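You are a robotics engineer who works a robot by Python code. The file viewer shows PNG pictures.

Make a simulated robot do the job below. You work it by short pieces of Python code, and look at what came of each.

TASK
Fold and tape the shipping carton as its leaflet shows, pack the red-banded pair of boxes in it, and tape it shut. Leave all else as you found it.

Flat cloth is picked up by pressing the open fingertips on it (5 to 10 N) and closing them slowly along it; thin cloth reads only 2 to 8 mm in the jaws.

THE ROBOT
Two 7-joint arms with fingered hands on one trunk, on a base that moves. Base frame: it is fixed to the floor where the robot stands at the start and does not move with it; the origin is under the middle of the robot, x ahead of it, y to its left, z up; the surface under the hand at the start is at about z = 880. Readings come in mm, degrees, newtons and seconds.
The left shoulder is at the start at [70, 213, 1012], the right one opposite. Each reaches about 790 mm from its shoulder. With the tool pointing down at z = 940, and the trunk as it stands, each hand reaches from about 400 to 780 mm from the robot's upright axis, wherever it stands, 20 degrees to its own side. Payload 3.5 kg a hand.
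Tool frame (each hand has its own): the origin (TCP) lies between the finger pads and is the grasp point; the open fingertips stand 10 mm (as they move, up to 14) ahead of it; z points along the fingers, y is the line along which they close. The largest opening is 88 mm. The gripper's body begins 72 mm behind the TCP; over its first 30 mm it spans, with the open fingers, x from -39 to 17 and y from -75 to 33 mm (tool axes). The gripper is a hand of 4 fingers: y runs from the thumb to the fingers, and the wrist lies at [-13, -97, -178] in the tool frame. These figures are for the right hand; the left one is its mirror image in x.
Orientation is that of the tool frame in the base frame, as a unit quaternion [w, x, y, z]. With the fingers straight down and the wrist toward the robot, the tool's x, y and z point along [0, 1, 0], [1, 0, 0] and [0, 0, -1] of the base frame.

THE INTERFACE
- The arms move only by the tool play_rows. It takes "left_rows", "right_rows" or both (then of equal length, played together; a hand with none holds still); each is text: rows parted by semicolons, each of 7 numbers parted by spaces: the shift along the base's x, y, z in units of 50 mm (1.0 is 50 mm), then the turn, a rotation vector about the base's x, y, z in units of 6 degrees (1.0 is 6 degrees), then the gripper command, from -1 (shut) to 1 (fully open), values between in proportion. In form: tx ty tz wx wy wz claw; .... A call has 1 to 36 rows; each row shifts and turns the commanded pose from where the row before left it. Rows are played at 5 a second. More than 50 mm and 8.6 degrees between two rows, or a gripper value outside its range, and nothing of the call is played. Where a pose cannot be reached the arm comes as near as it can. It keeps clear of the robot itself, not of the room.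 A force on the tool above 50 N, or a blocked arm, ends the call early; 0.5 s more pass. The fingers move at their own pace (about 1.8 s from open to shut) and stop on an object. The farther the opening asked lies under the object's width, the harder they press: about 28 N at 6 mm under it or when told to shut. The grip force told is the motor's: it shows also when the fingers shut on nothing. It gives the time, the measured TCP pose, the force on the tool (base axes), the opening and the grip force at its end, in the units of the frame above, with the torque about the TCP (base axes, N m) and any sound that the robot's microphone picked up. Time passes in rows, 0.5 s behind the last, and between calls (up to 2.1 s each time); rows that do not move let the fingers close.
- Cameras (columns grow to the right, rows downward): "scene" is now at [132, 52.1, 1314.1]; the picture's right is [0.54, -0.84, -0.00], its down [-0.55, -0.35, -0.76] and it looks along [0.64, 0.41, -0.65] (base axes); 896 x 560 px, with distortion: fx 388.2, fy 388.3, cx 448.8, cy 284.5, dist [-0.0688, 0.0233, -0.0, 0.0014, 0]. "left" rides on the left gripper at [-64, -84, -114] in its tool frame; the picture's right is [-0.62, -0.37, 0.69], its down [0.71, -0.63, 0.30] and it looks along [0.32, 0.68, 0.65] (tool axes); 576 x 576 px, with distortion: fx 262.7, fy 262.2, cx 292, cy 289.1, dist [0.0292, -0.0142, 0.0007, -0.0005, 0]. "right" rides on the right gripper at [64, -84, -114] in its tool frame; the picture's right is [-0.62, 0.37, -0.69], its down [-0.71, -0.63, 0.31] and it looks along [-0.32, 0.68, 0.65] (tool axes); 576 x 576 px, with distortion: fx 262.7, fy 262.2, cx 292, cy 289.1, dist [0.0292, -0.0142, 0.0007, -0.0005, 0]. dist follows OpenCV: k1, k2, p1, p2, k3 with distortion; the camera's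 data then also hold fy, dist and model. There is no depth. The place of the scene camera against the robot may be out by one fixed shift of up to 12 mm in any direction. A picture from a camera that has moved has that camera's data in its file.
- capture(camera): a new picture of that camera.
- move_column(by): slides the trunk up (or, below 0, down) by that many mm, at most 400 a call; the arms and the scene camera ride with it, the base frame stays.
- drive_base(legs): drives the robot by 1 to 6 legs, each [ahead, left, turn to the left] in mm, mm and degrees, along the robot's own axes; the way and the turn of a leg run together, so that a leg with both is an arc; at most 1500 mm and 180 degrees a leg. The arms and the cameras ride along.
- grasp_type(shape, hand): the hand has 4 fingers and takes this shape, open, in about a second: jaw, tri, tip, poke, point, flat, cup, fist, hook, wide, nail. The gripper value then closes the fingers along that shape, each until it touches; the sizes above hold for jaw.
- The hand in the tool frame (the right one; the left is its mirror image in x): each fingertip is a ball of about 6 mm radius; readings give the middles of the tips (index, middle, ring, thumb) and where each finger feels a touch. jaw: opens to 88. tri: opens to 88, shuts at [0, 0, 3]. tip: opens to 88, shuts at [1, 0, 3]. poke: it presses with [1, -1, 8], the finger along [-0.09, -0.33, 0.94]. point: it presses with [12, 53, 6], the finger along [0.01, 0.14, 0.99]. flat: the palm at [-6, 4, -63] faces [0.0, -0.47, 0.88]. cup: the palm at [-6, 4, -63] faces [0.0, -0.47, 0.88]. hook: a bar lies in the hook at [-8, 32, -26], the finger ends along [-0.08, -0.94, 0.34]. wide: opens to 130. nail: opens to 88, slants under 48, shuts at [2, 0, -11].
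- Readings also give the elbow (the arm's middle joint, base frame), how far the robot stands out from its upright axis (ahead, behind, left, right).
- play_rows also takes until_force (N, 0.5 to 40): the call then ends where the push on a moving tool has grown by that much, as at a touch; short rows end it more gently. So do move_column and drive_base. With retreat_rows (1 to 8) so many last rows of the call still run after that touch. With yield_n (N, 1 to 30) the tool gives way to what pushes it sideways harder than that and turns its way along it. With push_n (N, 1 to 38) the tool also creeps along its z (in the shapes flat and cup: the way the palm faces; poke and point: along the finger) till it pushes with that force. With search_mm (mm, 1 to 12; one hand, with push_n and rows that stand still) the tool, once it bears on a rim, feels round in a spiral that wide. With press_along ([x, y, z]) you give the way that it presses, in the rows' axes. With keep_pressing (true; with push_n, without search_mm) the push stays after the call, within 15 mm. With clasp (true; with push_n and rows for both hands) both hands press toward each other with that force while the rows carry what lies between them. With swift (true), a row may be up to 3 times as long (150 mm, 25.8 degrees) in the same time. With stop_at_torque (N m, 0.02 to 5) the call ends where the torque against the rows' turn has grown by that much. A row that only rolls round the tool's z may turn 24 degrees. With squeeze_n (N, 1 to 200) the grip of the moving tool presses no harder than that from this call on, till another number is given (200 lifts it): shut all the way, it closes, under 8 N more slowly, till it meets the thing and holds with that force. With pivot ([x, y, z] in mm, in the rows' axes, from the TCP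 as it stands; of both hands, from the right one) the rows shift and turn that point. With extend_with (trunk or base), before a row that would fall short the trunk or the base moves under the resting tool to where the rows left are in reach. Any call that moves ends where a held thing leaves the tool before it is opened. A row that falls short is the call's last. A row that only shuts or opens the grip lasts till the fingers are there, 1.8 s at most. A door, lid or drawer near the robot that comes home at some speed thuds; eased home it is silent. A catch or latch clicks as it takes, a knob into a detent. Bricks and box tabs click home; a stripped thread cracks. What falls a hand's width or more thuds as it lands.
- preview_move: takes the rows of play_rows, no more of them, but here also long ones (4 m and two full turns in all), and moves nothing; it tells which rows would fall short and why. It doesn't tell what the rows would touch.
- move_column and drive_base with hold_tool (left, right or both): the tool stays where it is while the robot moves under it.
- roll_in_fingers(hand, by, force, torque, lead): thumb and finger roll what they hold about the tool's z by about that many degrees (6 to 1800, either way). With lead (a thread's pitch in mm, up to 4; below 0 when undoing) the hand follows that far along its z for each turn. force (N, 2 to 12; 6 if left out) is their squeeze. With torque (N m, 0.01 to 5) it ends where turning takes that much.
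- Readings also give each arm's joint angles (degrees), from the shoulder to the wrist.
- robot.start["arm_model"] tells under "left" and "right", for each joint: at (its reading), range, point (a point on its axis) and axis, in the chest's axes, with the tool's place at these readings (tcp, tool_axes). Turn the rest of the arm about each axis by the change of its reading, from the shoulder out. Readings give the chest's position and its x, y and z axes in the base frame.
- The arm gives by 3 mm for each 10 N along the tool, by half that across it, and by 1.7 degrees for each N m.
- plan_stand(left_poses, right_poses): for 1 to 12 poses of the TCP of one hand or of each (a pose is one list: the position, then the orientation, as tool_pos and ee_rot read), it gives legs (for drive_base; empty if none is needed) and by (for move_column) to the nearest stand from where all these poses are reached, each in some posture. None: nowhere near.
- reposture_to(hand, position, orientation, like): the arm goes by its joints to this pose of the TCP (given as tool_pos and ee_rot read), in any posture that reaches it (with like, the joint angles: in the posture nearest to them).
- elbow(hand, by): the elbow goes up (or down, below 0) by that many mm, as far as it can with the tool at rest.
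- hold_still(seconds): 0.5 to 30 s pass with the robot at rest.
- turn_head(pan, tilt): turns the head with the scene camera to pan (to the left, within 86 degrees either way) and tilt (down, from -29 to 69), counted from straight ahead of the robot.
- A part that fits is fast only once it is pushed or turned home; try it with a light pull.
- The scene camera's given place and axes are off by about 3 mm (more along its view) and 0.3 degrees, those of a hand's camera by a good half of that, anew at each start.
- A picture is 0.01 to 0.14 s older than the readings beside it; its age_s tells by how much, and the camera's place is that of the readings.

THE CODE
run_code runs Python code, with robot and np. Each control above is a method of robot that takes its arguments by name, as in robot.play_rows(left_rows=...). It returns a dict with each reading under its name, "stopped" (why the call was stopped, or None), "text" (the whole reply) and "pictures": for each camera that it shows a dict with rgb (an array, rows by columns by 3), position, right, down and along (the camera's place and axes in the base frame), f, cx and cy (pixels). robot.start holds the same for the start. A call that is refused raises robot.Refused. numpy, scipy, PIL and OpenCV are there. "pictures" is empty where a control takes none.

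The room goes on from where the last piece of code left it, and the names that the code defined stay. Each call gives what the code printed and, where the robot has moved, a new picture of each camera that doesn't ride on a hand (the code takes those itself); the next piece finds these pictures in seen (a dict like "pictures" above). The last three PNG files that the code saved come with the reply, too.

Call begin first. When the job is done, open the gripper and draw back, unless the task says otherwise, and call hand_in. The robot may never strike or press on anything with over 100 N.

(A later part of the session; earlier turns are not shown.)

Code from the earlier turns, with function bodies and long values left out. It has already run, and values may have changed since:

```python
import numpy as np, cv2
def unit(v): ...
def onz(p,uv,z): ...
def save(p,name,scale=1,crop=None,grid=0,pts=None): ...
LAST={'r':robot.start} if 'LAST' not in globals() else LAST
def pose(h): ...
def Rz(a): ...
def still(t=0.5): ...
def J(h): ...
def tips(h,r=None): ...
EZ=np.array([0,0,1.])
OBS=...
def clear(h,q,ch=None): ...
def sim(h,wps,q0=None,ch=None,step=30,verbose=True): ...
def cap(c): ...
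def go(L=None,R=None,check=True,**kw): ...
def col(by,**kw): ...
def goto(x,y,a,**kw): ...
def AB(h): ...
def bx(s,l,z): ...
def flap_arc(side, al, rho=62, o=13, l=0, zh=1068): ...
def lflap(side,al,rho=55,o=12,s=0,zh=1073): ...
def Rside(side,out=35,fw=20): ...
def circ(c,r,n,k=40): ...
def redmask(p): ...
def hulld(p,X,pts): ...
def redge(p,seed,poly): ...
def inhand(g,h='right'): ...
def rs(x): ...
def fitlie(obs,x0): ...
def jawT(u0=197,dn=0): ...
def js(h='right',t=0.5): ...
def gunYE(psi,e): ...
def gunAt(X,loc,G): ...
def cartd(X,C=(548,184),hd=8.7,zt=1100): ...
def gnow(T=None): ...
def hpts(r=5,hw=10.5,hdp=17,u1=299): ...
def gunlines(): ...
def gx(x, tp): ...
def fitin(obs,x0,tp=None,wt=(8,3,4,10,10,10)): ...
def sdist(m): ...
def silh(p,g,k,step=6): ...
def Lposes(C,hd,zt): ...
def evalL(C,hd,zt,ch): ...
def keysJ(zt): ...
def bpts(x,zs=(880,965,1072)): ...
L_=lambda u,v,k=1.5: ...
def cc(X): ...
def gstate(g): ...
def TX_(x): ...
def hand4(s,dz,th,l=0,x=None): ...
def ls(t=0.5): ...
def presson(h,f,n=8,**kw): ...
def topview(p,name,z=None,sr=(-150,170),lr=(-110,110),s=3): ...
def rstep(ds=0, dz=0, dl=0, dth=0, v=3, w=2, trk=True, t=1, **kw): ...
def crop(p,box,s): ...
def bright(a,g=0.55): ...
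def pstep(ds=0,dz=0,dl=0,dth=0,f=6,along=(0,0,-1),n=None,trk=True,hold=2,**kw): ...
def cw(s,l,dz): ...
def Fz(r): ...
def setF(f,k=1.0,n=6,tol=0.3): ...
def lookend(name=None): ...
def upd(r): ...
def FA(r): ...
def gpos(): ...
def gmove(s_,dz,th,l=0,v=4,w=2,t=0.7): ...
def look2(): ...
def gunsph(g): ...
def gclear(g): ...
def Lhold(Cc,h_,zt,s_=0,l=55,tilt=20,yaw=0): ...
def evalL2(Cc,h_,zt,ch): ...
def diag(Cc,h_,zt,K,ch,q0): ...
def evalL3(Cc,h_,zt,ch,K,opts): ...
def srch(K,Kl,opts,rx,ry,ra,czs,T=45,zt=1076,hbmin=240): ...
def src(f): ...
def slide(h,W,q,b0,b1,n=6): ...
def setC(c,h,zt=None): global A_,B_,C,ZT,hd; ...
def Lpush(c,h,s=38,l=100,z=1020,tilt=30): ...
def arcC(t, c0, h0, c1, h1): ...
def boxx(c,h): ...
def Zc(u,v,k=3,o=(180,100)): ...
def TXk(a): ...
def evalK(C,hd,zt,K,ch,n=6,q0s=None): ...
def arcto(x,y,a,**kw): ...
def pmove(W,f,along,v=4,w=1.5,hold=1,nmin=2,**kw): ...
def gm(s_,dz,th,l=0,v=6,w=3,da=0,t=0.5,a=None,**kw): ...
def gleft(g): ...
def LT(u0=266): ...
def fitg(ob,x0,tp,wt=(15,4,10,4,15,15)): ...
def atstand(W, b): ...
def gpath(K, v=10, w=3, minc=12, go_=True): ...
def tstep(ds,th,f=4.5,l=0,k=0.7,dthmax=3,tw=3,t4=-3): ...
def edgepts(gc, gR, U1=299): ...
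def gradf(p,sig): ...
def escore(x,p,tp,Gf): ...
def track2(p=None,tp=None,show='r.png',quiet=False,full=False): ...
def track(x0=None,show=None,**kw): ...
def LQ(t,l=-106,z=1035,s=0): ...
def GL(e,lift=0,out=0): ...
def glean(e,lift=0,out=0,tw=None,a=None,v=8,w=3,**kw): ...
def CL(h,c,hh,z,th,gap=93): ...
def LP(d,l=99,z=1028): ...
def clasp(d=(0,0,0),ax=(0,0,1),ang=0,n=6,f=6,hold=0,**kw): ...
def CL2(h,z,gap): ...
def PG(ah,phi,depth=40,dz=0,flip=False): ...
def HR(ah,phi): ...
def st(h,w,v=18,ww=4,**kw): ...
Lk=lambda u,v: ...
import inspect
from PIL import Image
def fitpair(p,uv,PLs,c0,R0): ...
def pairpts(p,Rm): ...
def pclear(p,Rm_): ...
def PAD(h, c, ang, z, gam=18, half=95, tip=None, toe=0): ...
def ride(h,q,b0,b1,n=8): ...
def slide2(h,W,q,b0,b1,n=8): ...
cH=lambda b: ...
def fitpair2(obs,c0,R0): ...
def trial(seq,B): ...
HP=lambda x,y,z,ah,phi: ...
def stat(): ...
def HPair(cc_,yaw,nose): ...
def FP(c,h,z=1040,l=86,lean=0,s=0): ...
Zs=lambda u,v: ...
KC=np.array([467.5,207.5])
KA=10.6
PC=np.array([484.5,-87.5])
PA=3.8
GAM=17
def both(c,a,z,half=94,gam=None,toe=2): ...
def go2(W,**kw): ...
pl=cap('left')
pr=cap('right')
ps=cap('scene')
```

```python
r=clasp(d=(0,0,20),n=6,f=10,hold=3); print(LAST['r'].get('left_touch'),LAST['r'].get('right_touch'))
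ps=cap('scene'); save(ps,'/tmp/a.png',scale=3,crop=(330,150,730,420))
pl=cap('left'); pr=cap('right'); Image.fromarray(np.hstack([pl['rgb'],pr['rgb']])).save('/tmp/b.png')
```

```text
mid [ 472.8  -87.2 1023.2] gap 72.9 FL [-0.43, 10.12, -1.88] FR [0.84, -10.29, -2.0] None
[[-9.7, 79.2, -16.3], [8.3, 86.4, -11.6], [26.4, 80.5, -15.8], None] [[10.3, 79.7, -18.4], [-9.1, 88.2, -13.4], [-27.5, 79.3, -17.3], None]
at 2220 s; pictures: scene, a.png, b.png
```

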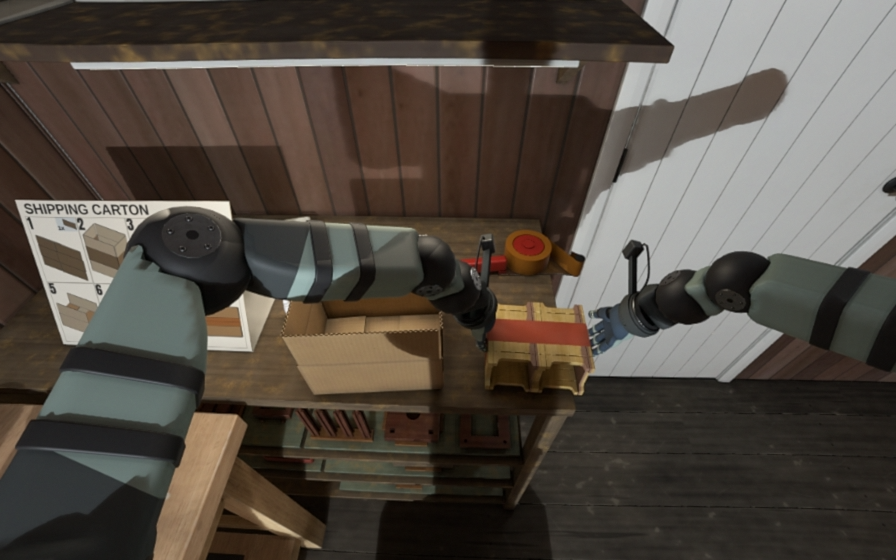

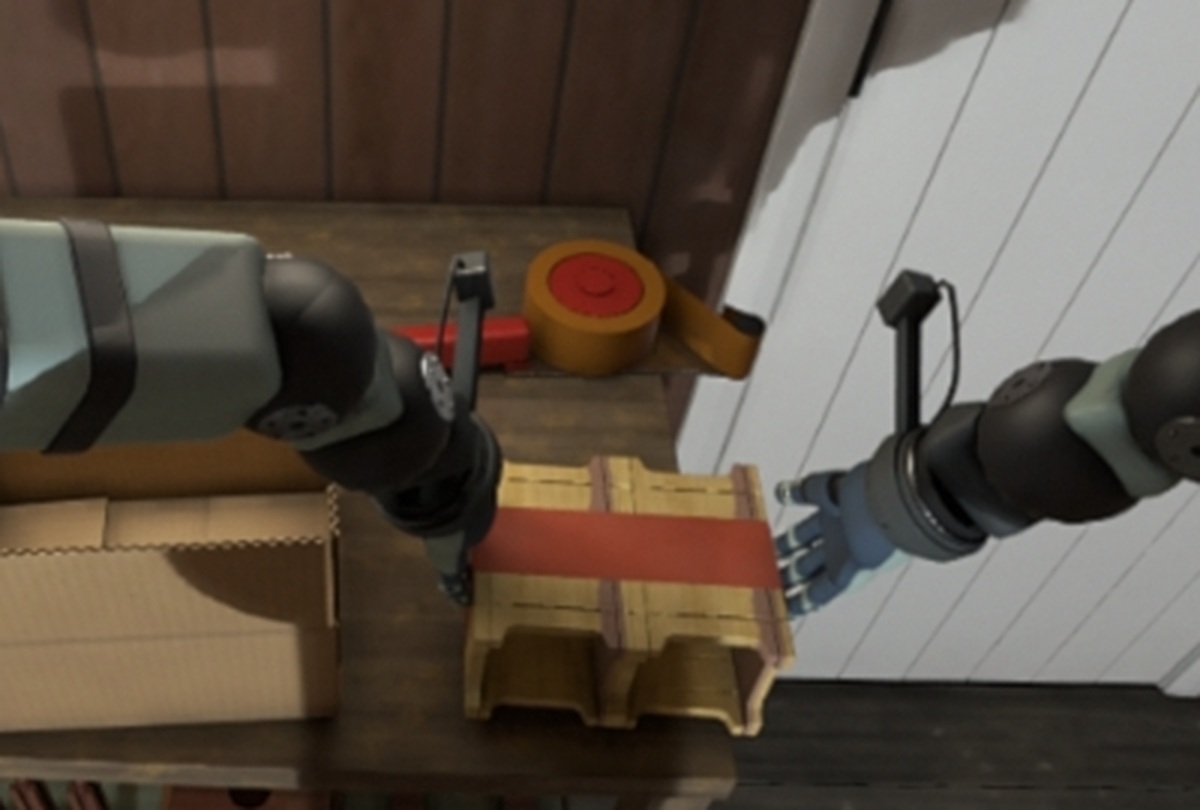

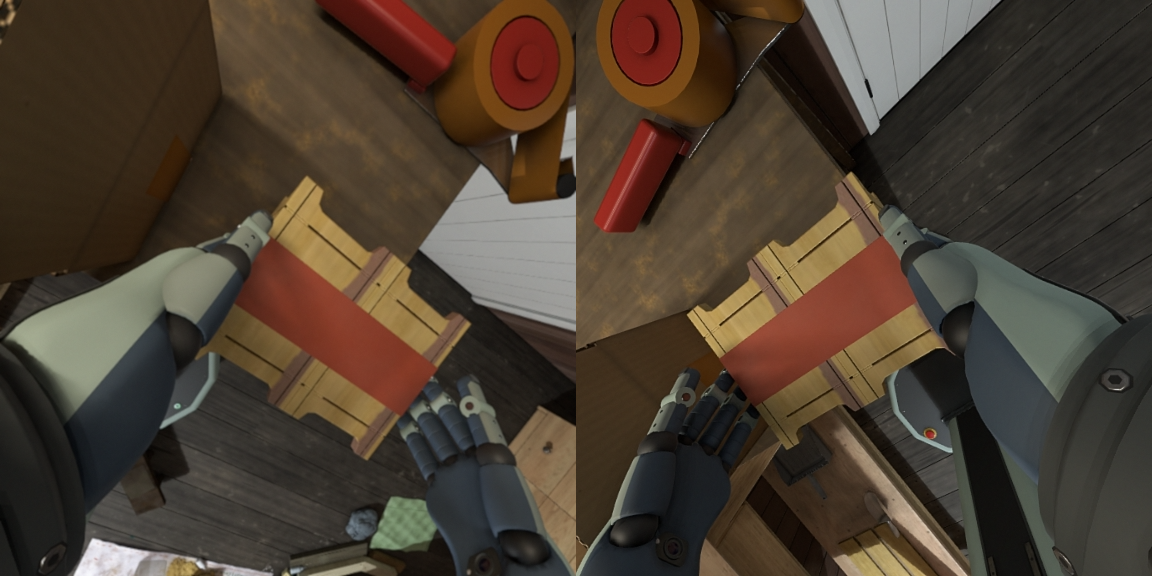

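```python
r=clasp(d=(-8,0,190),n=26,f=11,hold=2)
for h in ('left','right'): print(np.round(tips(h)[1]),{k:round(v) for k,v in clear(h,J(h)).items() if v<60})
ps=cap('scene'); save(ps,'/tmp/a.png',scale=3,crop=(330,130,730,400))
pl2=cap('left'); pr2=cap('right'); Image.fromarray(np.hstack([pl2['rgb'],pr2['rgb']])).save('/tmp/b.png')
```

```text
mid [ 464.4  -87.8 1212.6] gap 71.5 FL [-0.69, 11.08, -1.86] FR [0.8, -10.96, -1.82] None
[ 470.    5. 1141.] {'shelf': 37}
[ 481. -177. 1141.] {'shelf': 44}
at 2226 s; pictures: scene, a.png, b.png
```

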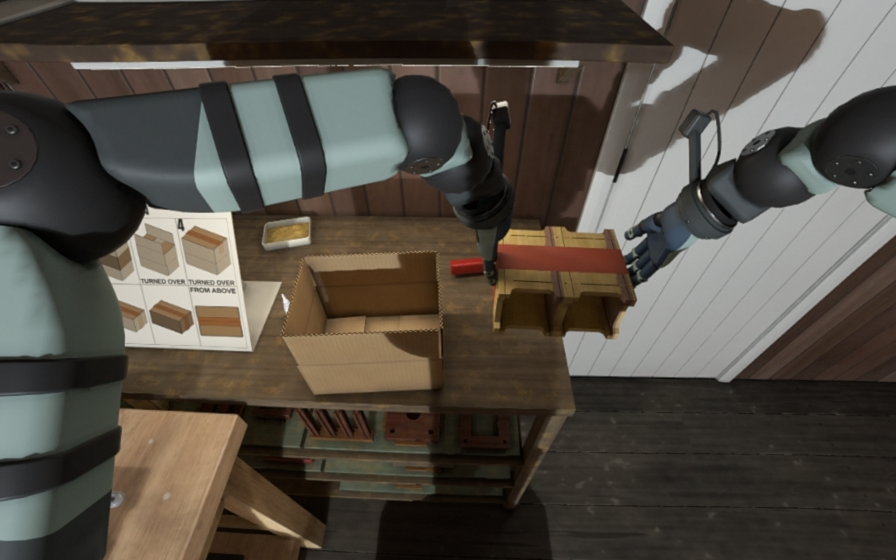

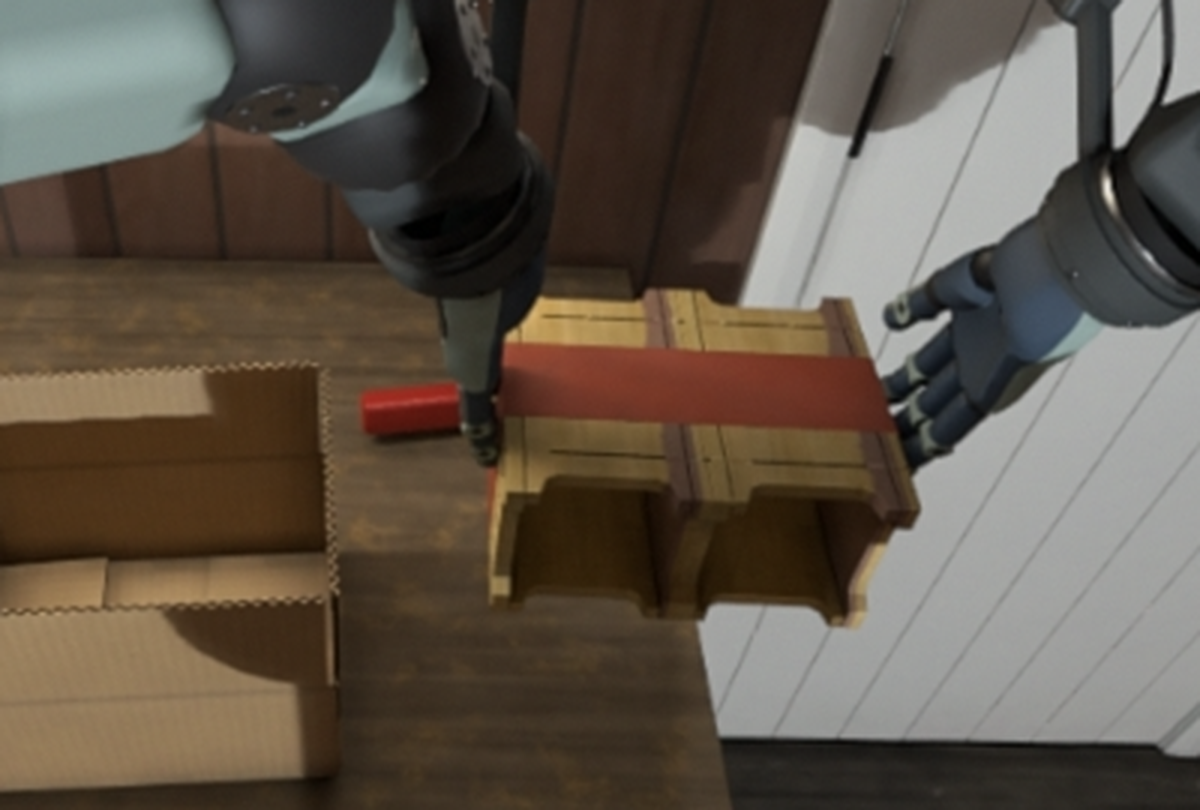

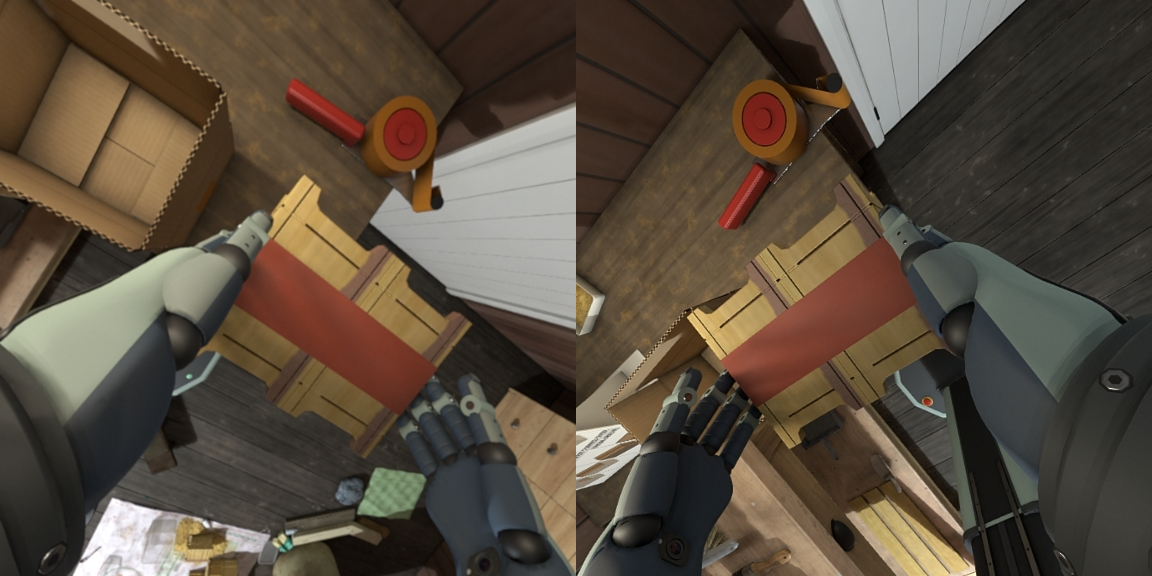

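```python
r=clasp(d=(-7.6,292,3),ang=6.8,n=34,f=11,hold=2)
for h in ('left','right'): print(np.round(tips(h)[1]),{k:round(v) for k,v in clear(h,J(h)).items() if v<60})
ps=cap('scene'); save(ps,'/tmp/a.png',scale=3.5,crop=(220,170,520,410))
pl2=cap('left'); pr2=cap('right'); Image.fromarray(np.hstack([pl2['rgb'],pr2['rgb']])).resize((1728,864)).save('/tmp/b.png')
```

```text
mid [ 457.6  207.4 1215.8] gap 71.9 FL [-2.16, 10.35, -1.93] FR [1.94, -10.49, -1.59] None
[ 452.  299. 1145.] {'shelf': 28}
[ 486.  120. 1144.] {'shelf': 16}
at 2235 s; pictures: scene, a.png, b.png
```

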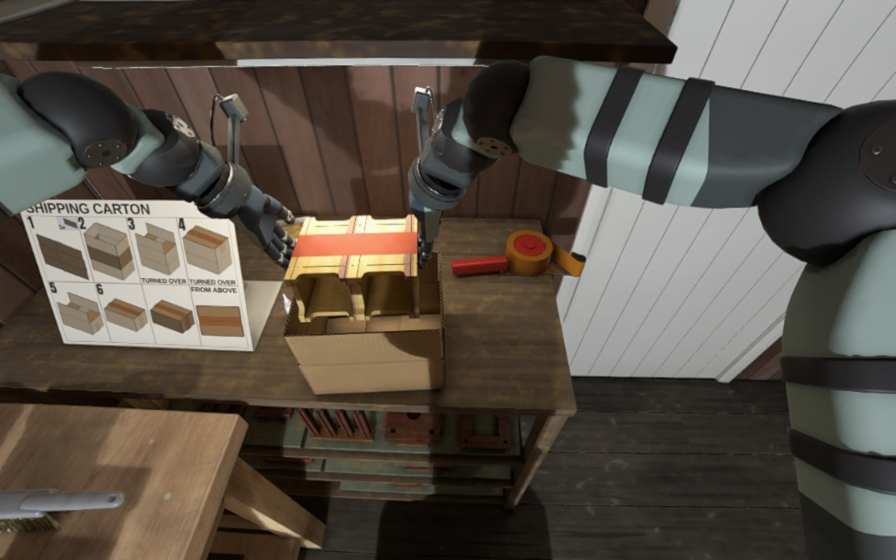

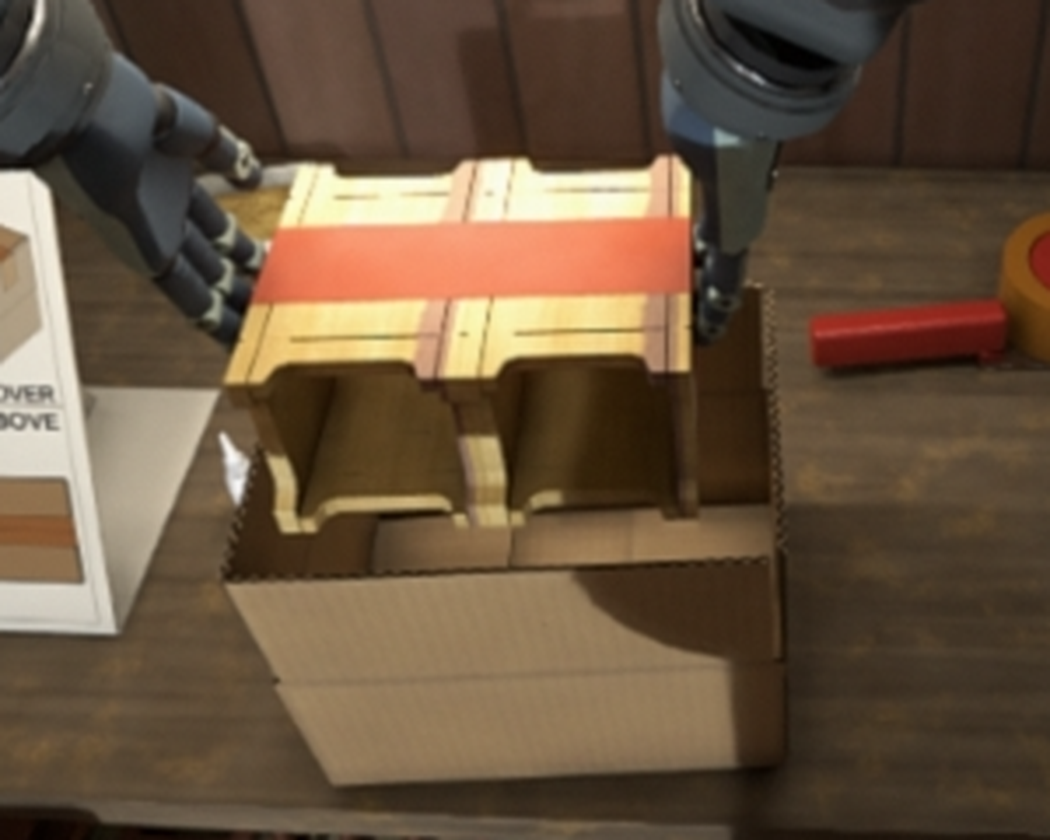

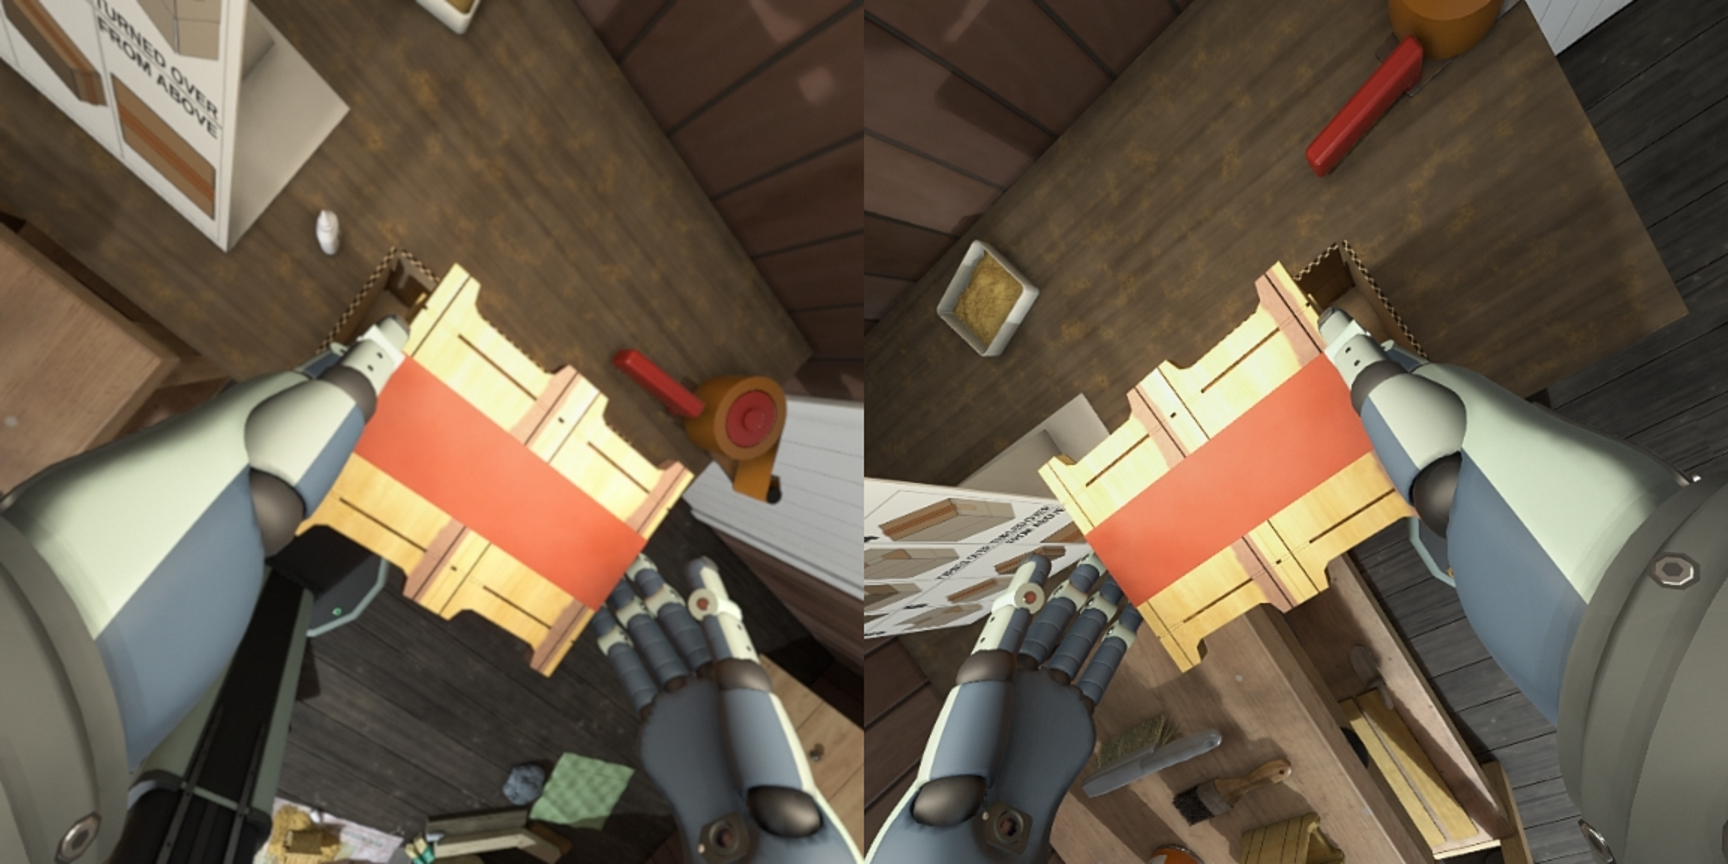

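```python
Zs=lambda u,v:np.array((220+u/3.5,170+v/3.5)); ZL=lambda u,v:np.array((u,v))/1.5; ZR=lambda u,v:np.array((u-864,v))/1.5
obs=[(ps,(-88,70,44),Zs(299,165)),(ps,(88,70,44),Zs(688,155)),(ps,(88,-70,44),Zs(692,373)),(ps,(-88,-70,44),Zs(223,384)),(ps,(-88,-70,-44),Zs(276,533)),(ps,(88,-70,-44),Zs(698,517)),
 (pl2,(-88,70,44),ZL(455,262)),(pl2,(88,70,44),ZL(694,474)),(pl2,(88,-70,44),ZL(551,676)),(pr2,(88,70,44),ZR(1279,260)),(pr2,(-88,70,44),ZR(1037,472)),(pr2,(-88,-70,44),ZR(1184,674))]
pc,pR=fitpair2(obs,np.array([468,208,1135.]),Rz(KA-90))
f_,l_=AB(KA)
for nm,p,uv,z in [('NL',ps,Zs(223,578),1073),('FR',ps,Zs(765,286),1073),('NR',ps,Zs(778,558),1073),('FL l',pl2,ZL(394,247),1073),('FR r',pr2,ZR(1343,240),1073)]:
    X=onz(p,uv,z); print(nm,np.round(X),'fwd,left of pair',np.round([(X-pc)@f_,(X-pc)@l_]))
```

```text
c [ 468.6  210.  1131.4] ypr [-79.6   0.4  -2.8] zmin 1083.0 res [-1, -2, 1, -3, -1, -4, -2, -2, 1, -2, 1, -1, 0, 1, 0, 0, -1, -1, 1, 0, 1, 0, 0, 0]
NL [ 365.  308. 1073.] fwd,left of pair [-83. 116.]
FR [ 573.  107. 1073.] fwd,left of pair [  84. -120.]
NR [ 407.   77. 1073.] fwd,left of pair [ -85. -120.]
FL l [ 530.  344. 1073.] fwd,left of pair [ 85. 120.]
FR r [ 576.  105. 1073.] fwd,left of pair [  86. -123.]
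at 2235 s; pictures: none, as the robot has not moved
```

```python
r=clasp(d=(0,-1.5,-40),n=8,f=11); r=clasp(d=(0,0,-60),n=10,f=11)
ps=cap('scene'); save(ps,'/tmp/a.png',scale=3.5,crop=(220,170,520,410))
pl2=cap('left'); pr2=cap('right'); Image.fromarray(np.hstack([pl2['rgb'],pr2['rgb']])).save('/tmp/b.png')
```

```text
mid [ 458.4  205.  1176.9] gap 71.6 FL [-2.17, 9.38, -2.02] FR [1.84, -9.53, -1.5] None
 mid [ 458.4  205.4 1116.5] gap 73.8 FL [-1.86, 10.1, -2.12] FR [2.18, -10.29, -1.97] None
at 2241 s; pictures: scene, a.png, b.png
```

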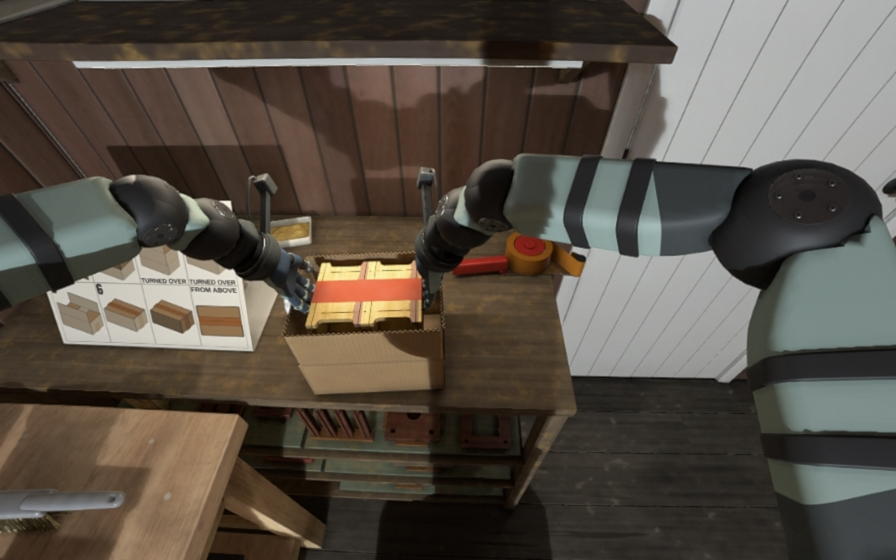

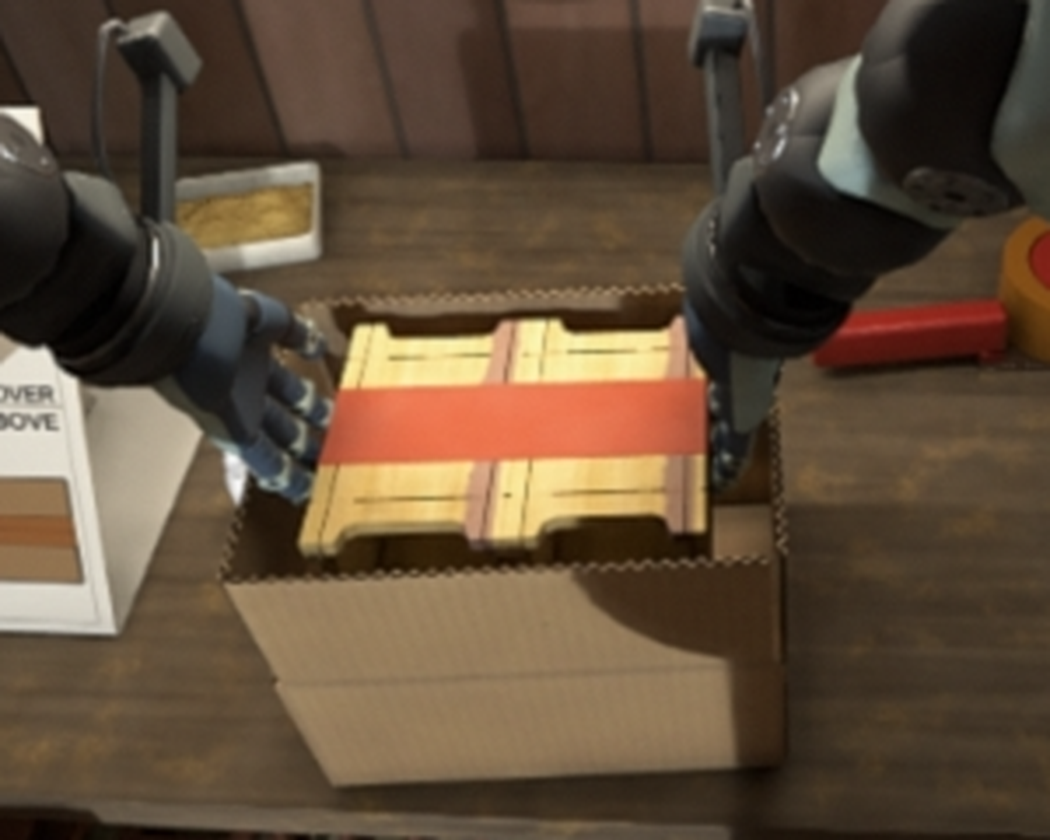

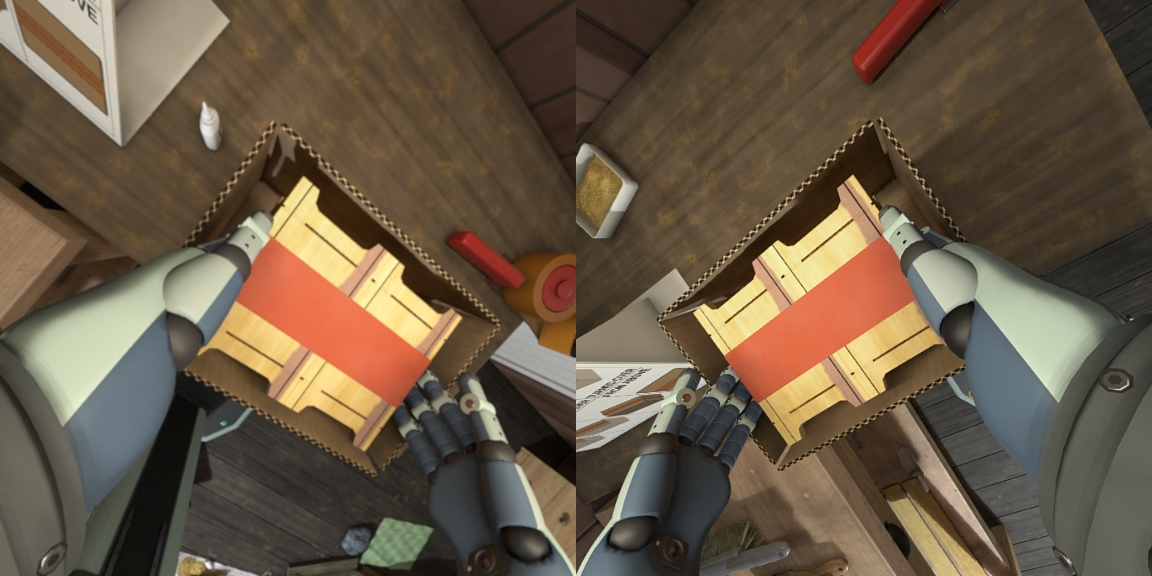

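```python
for dz in (-40,-25,-12,-7,-5,-4,-4,-4):
    r=clasp(d=(0,0,dz),n=max(3,int(-dz/6)),f=11); rr=LAST['r']; fz=rr['left_mean force'][2]+rr['right_mean force'][2]
    if fz>-0.8: break
ps=cap('scene'); save(ps,'/tmp/a.png',scale=3.5,crop=(220,170,520,410))
pl2=cap('left'); pr2=cap('right'); Image.fromarray(np.hstack([pl2['rgb'],pr2['rgb']])).save('/tmp/b.png'); print(np.round(tips('left')[1]),np.round(tips('right')[1]))
```

```text
mid [ 458.9  204.6 1076.6] gap 71.8 FL [-2.28, 11.08, -1.78] FR [2.58, -11.0, -1.62] None
 mid [ 457.6  205.8 1051.4] gap 72.3 FL [-1.81, 10.32, -1.96] FR [1.88, -10.66, -1.75] None
 mid [ 458.2  204.8 1038.7] gap 73.9 FL [-2.65, 11.14, -2.08] FR [2.1, -11.03, -1.68] None
 mid [ 457.7  204.4 1032.4] gap 71.8 FL [-2.0, 10.57, -1.63] FR [2.49, -10.45, -1.86] None
 mid [ 458.6  205.2 1027.2] gap 71.9 FL [-2.32, 10.72, -2.06] FR [2.46, -10.86, -1.82] None
 mid [ 459.   204.7 1024.3] gap 70.1 FL [-1.94, 10.1, -2.08] FR [2.19, -10.69, -1.73] None
 mid [ 457.8  205.2 1020.5] gap 73.2 FL [-2.99, 11.77, 1.24] FR [2.17, -11.7, 1.01] None
[453. 298. 951.] [487. 116. 951.]
at 2253 s; pictures: scene, a.png, b.png
```

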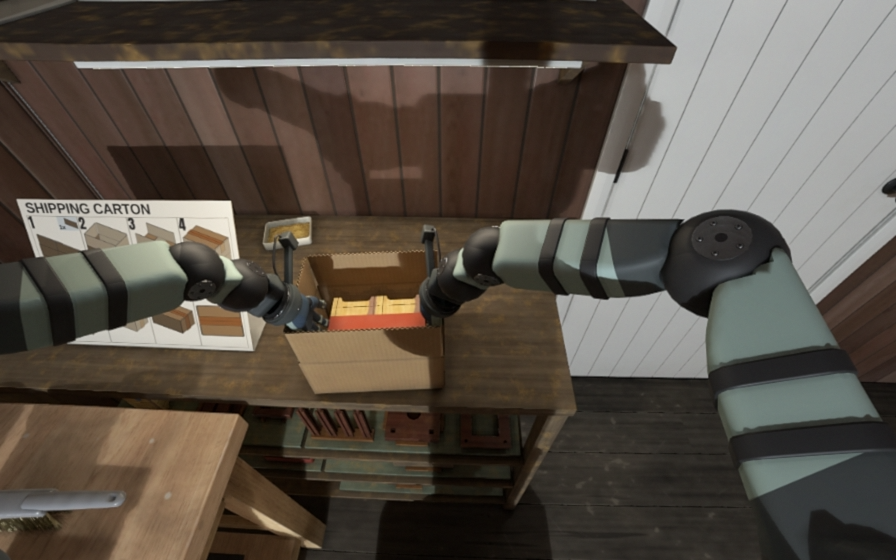

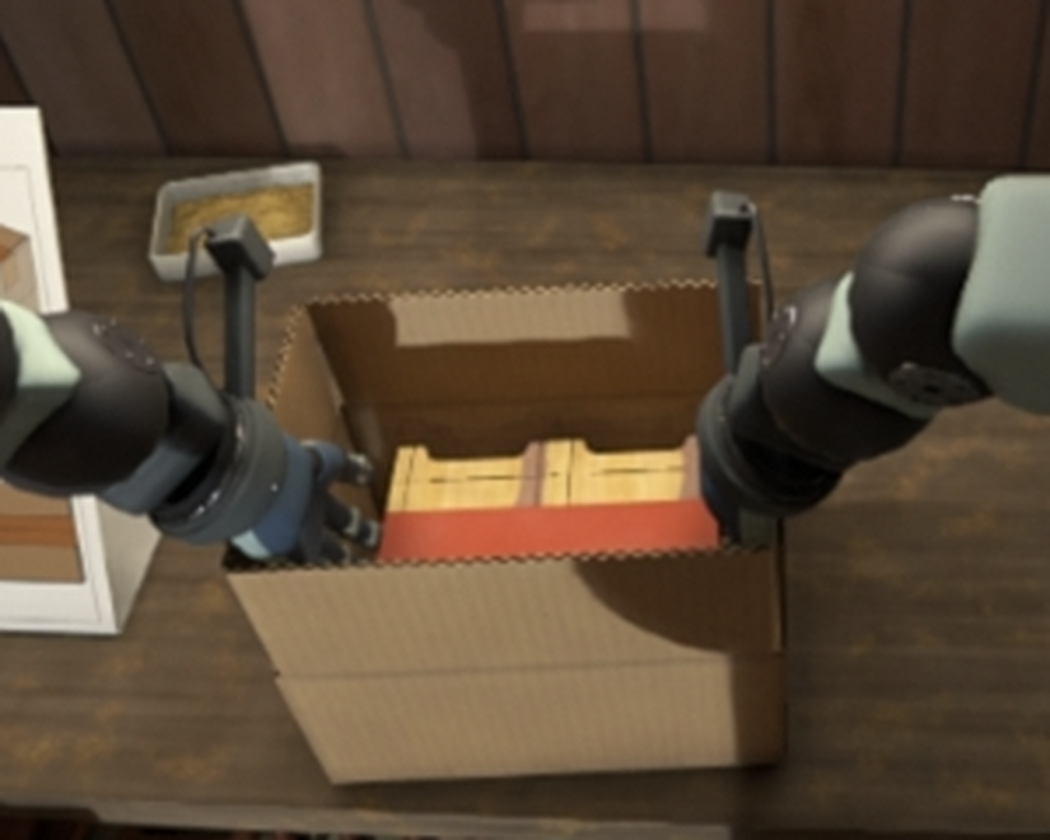

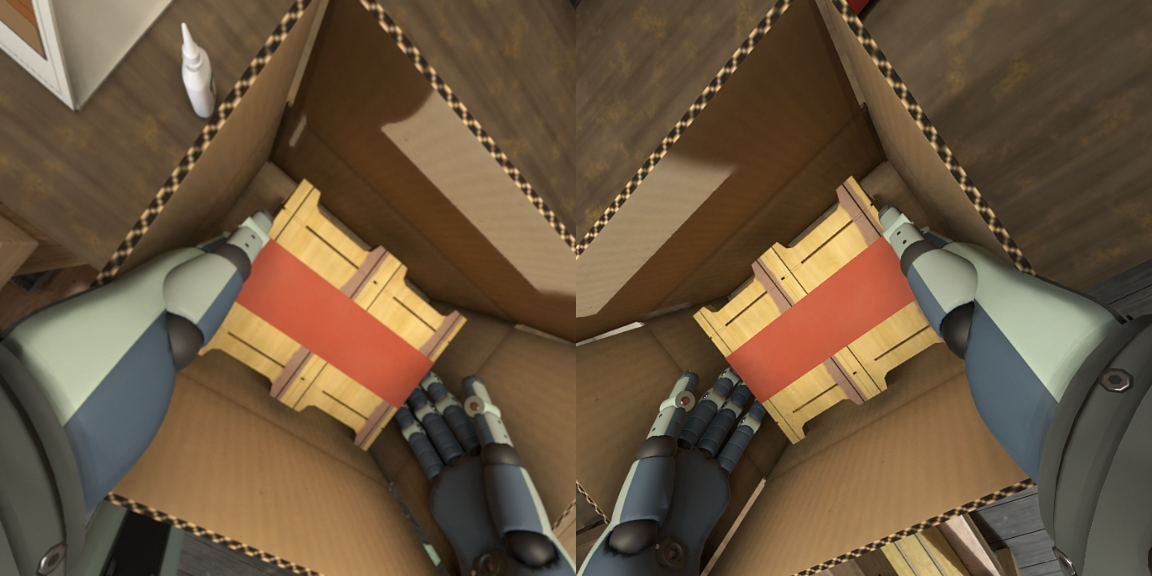

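```python
def spread(d,dz=0,ang=None,**kw):
    pl_,pr_=pose('left'),pose('right'); u=unit((pl_[0]-pr_[0])*np.array([1,1,0]))
    return go2({'left':(pl_[0]+u*d+EZ*dz,pl_[1]),'right':(pr_[0]-u*d+EZ*dz,pr_[1])},check=False,**kw)
spread(8,1,v=2.5)
spread(2,40,v=8); spread(4,105,v=14)
ps=cap('scene'); save(ps,'/tmp/a.png',scale=3.5,crop=(220,170,520,410))
pl2=cap('left'); pr2=cap('right'); Image.fromarray(np.hstack([pl2['rgb'],pr2['rgb']])).resize((1728,864)).save('/tmp/b.png')
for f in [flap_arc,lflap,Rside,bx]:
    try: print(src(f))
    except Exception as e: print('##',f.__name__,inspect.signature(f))
```

```text
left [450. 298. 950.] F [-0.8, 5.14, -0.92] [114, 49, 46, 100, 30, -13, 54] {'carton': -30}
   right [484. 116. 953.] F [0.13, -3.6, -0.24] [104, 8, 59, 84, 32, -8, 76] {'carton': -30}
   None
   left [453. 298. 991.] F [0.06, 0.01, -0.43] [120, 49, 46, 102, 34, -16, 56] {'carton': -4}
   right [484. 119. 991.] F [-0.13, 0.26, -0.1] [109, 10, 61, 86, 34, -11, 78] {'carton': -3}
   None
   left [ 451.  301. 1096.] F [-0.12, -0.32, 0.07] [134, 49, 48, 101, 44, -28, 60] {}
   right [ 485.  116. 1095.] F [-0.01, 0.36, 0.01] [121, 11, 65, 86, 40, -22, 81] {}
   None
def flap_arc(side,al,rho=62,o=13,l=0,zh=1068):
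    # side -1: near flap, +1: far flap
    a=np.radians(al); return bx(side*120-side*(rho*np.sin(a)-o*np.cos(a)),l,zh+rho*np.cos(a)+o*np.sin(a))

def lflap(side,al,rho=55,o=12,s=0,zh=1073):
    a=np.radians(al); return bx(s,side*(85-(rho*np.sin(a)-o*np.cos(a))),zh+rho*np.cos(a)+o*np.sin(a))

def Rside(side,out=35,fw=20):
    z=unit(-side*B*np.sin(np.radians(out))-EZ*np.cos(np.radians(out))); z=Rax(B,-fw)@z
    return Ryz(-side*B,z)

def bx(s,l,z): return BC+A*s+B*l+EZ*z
at 2262 s; pictures: scene, a.png, b.png
```

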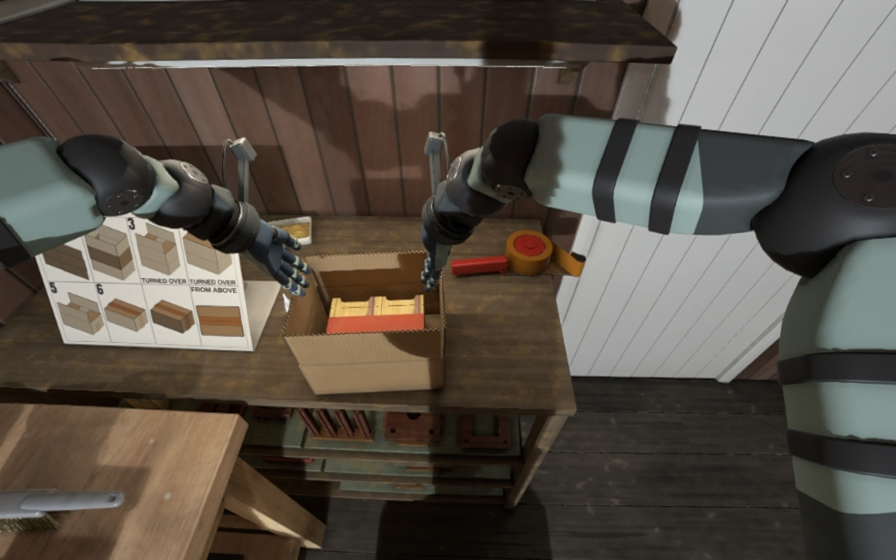

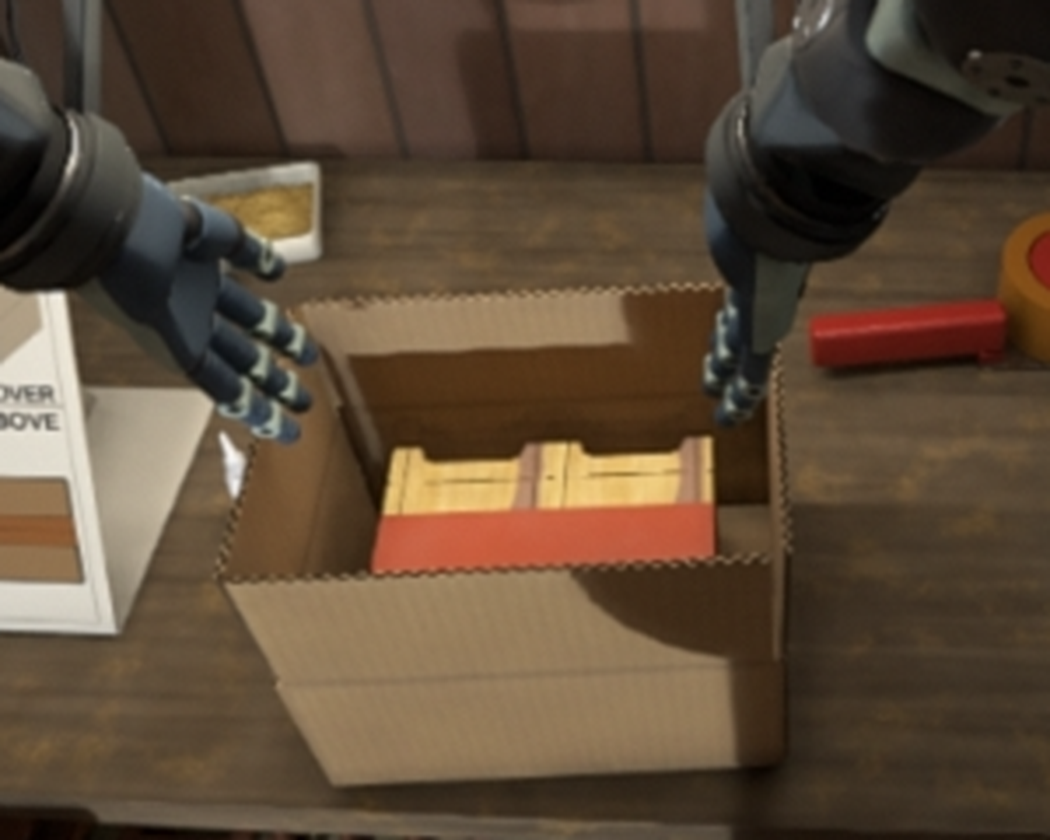

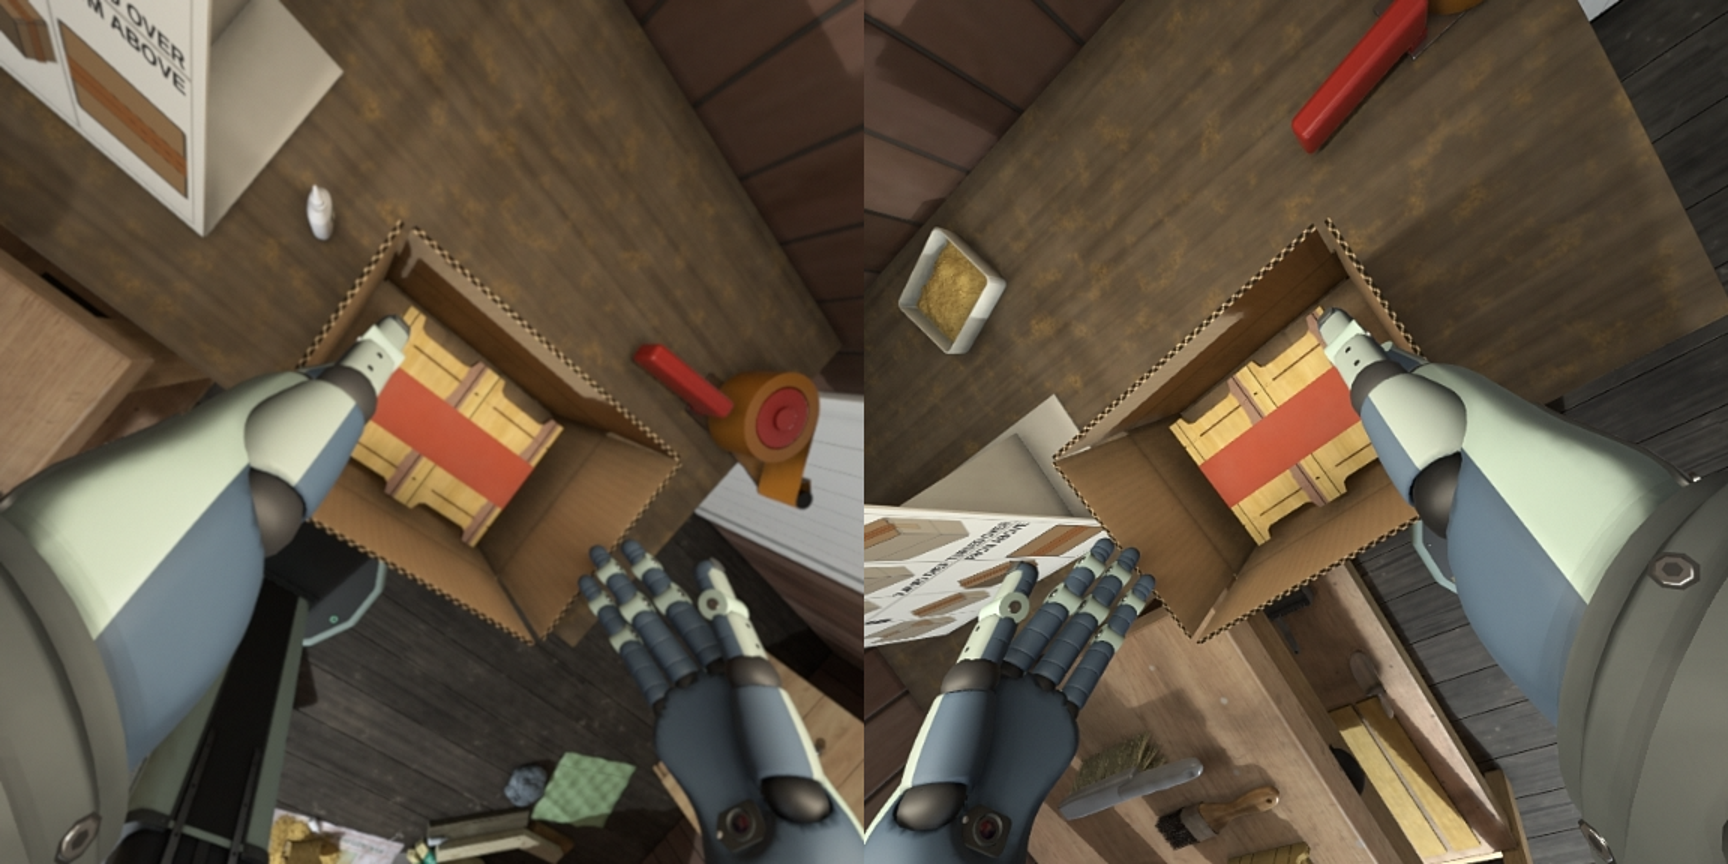

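```python
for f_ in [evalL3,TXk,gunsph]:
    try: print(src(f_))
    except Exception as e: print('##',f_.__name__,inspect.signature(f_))
OBS.pop('pair',None); OBK=OBS.pop('carton')
K1=[(141,-50,152,0),(138,-14,156,0),(144,-24,122,0),(146,-6,86,0),(134,22,62,0),(96,15,62,0),(40,13,56,0)]
K2=[(40,13,56,0),(-110,13,56,0),(-108,13,28,4),(-112,13,0,4),(-120,13,-21,4),(-134,-3,-27,4),(-136,-53,-27,4)]
def stand(Cc_,h_,ref,dzc):
    (C0,h0),(bx_,by_,ba,cz)=((540,0),-27),ref
    d=Rz(h_-h0)[:2,:2]@(np.array([bx_,by_])-C0); return (*(np.array(Cc_)+d),ba+h_-h0,cz+dzc)
for Cc_,h_ in [((490,110),-8),((492,90),-14),((500,70),-20),((515,40),-27)]:
    print(Cc_,h_)
    for K,ref in ((K1,(46,-273,20,1220)),(K2,(-132,-8,-11,1125))):
        b=stand(Cc_,h_,ref,-82); o,gc,hb=evalK(np.array(Cc_),h_,992,K,cH(b),n=6)
        print('   ',np.round(b),None if o is None else (round(o[0]),round(o[1]),round(o[2]),round(o[3]),np.round(o[4]).astype(int).tolist(),np.round(o[5]).astype(int).tolist()),gc,hb)
```

```text
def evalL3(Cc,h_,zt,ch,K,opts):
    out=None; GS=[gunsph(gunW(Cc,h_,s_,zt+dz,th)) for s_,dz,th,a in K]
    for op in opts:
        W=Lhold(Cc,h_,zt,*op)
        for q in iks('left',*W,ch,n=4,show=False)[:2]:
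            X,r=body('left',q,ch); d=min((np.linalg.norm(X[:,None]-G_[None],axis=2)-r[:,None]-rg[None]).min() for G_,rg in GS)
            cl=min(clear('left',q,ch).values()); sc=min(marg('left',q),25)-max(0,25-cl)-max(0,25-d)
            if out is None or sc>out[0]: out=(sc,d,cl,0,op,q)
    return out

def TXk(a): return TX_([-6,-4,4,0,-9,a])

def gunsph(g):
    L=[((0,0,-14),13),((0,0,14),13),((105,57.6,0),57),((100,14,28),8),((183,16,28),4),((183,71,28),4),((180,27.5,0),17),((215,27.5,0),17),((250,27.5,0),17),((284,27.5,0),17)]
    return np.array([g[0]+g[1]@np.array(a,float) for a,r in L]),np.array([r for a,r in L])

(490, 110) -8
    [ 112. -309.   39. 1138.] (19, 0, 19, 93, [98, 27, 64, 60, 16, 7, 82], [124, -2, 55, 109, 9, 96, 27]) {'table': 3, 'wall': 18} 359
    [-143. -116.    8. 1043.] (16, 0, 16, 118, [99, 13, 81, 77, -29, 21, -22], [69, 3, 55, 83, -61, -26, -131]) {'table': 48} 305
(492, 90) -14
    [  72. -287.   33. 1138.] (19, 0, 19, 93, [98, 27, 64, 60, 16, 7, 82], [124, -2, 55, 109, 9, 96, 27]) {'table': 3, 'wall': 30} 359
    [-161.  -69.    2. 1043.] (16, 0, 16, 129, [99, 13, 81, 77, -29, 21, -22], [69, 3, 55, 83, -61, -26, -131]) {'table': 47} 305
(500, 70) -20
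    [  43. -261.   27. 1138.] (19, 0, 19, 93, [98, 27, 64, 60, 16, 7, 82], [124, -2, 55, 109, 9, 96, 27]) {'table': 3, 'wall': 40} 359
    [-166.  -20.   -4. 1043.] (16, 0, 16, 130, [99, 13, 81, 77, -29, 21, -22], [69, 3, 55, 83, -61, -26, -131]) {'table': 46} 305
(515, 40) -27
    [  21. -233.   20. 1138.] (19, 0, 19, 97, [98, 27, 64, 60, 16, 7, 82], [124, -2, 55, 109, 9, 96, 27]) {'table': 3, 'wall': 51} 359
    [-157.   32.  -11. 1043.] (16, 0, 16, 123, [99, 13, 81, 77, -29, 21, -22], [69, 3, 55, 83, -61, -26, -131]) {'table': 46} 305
at 2262 s; pictures: none, as the robot has not moved
```

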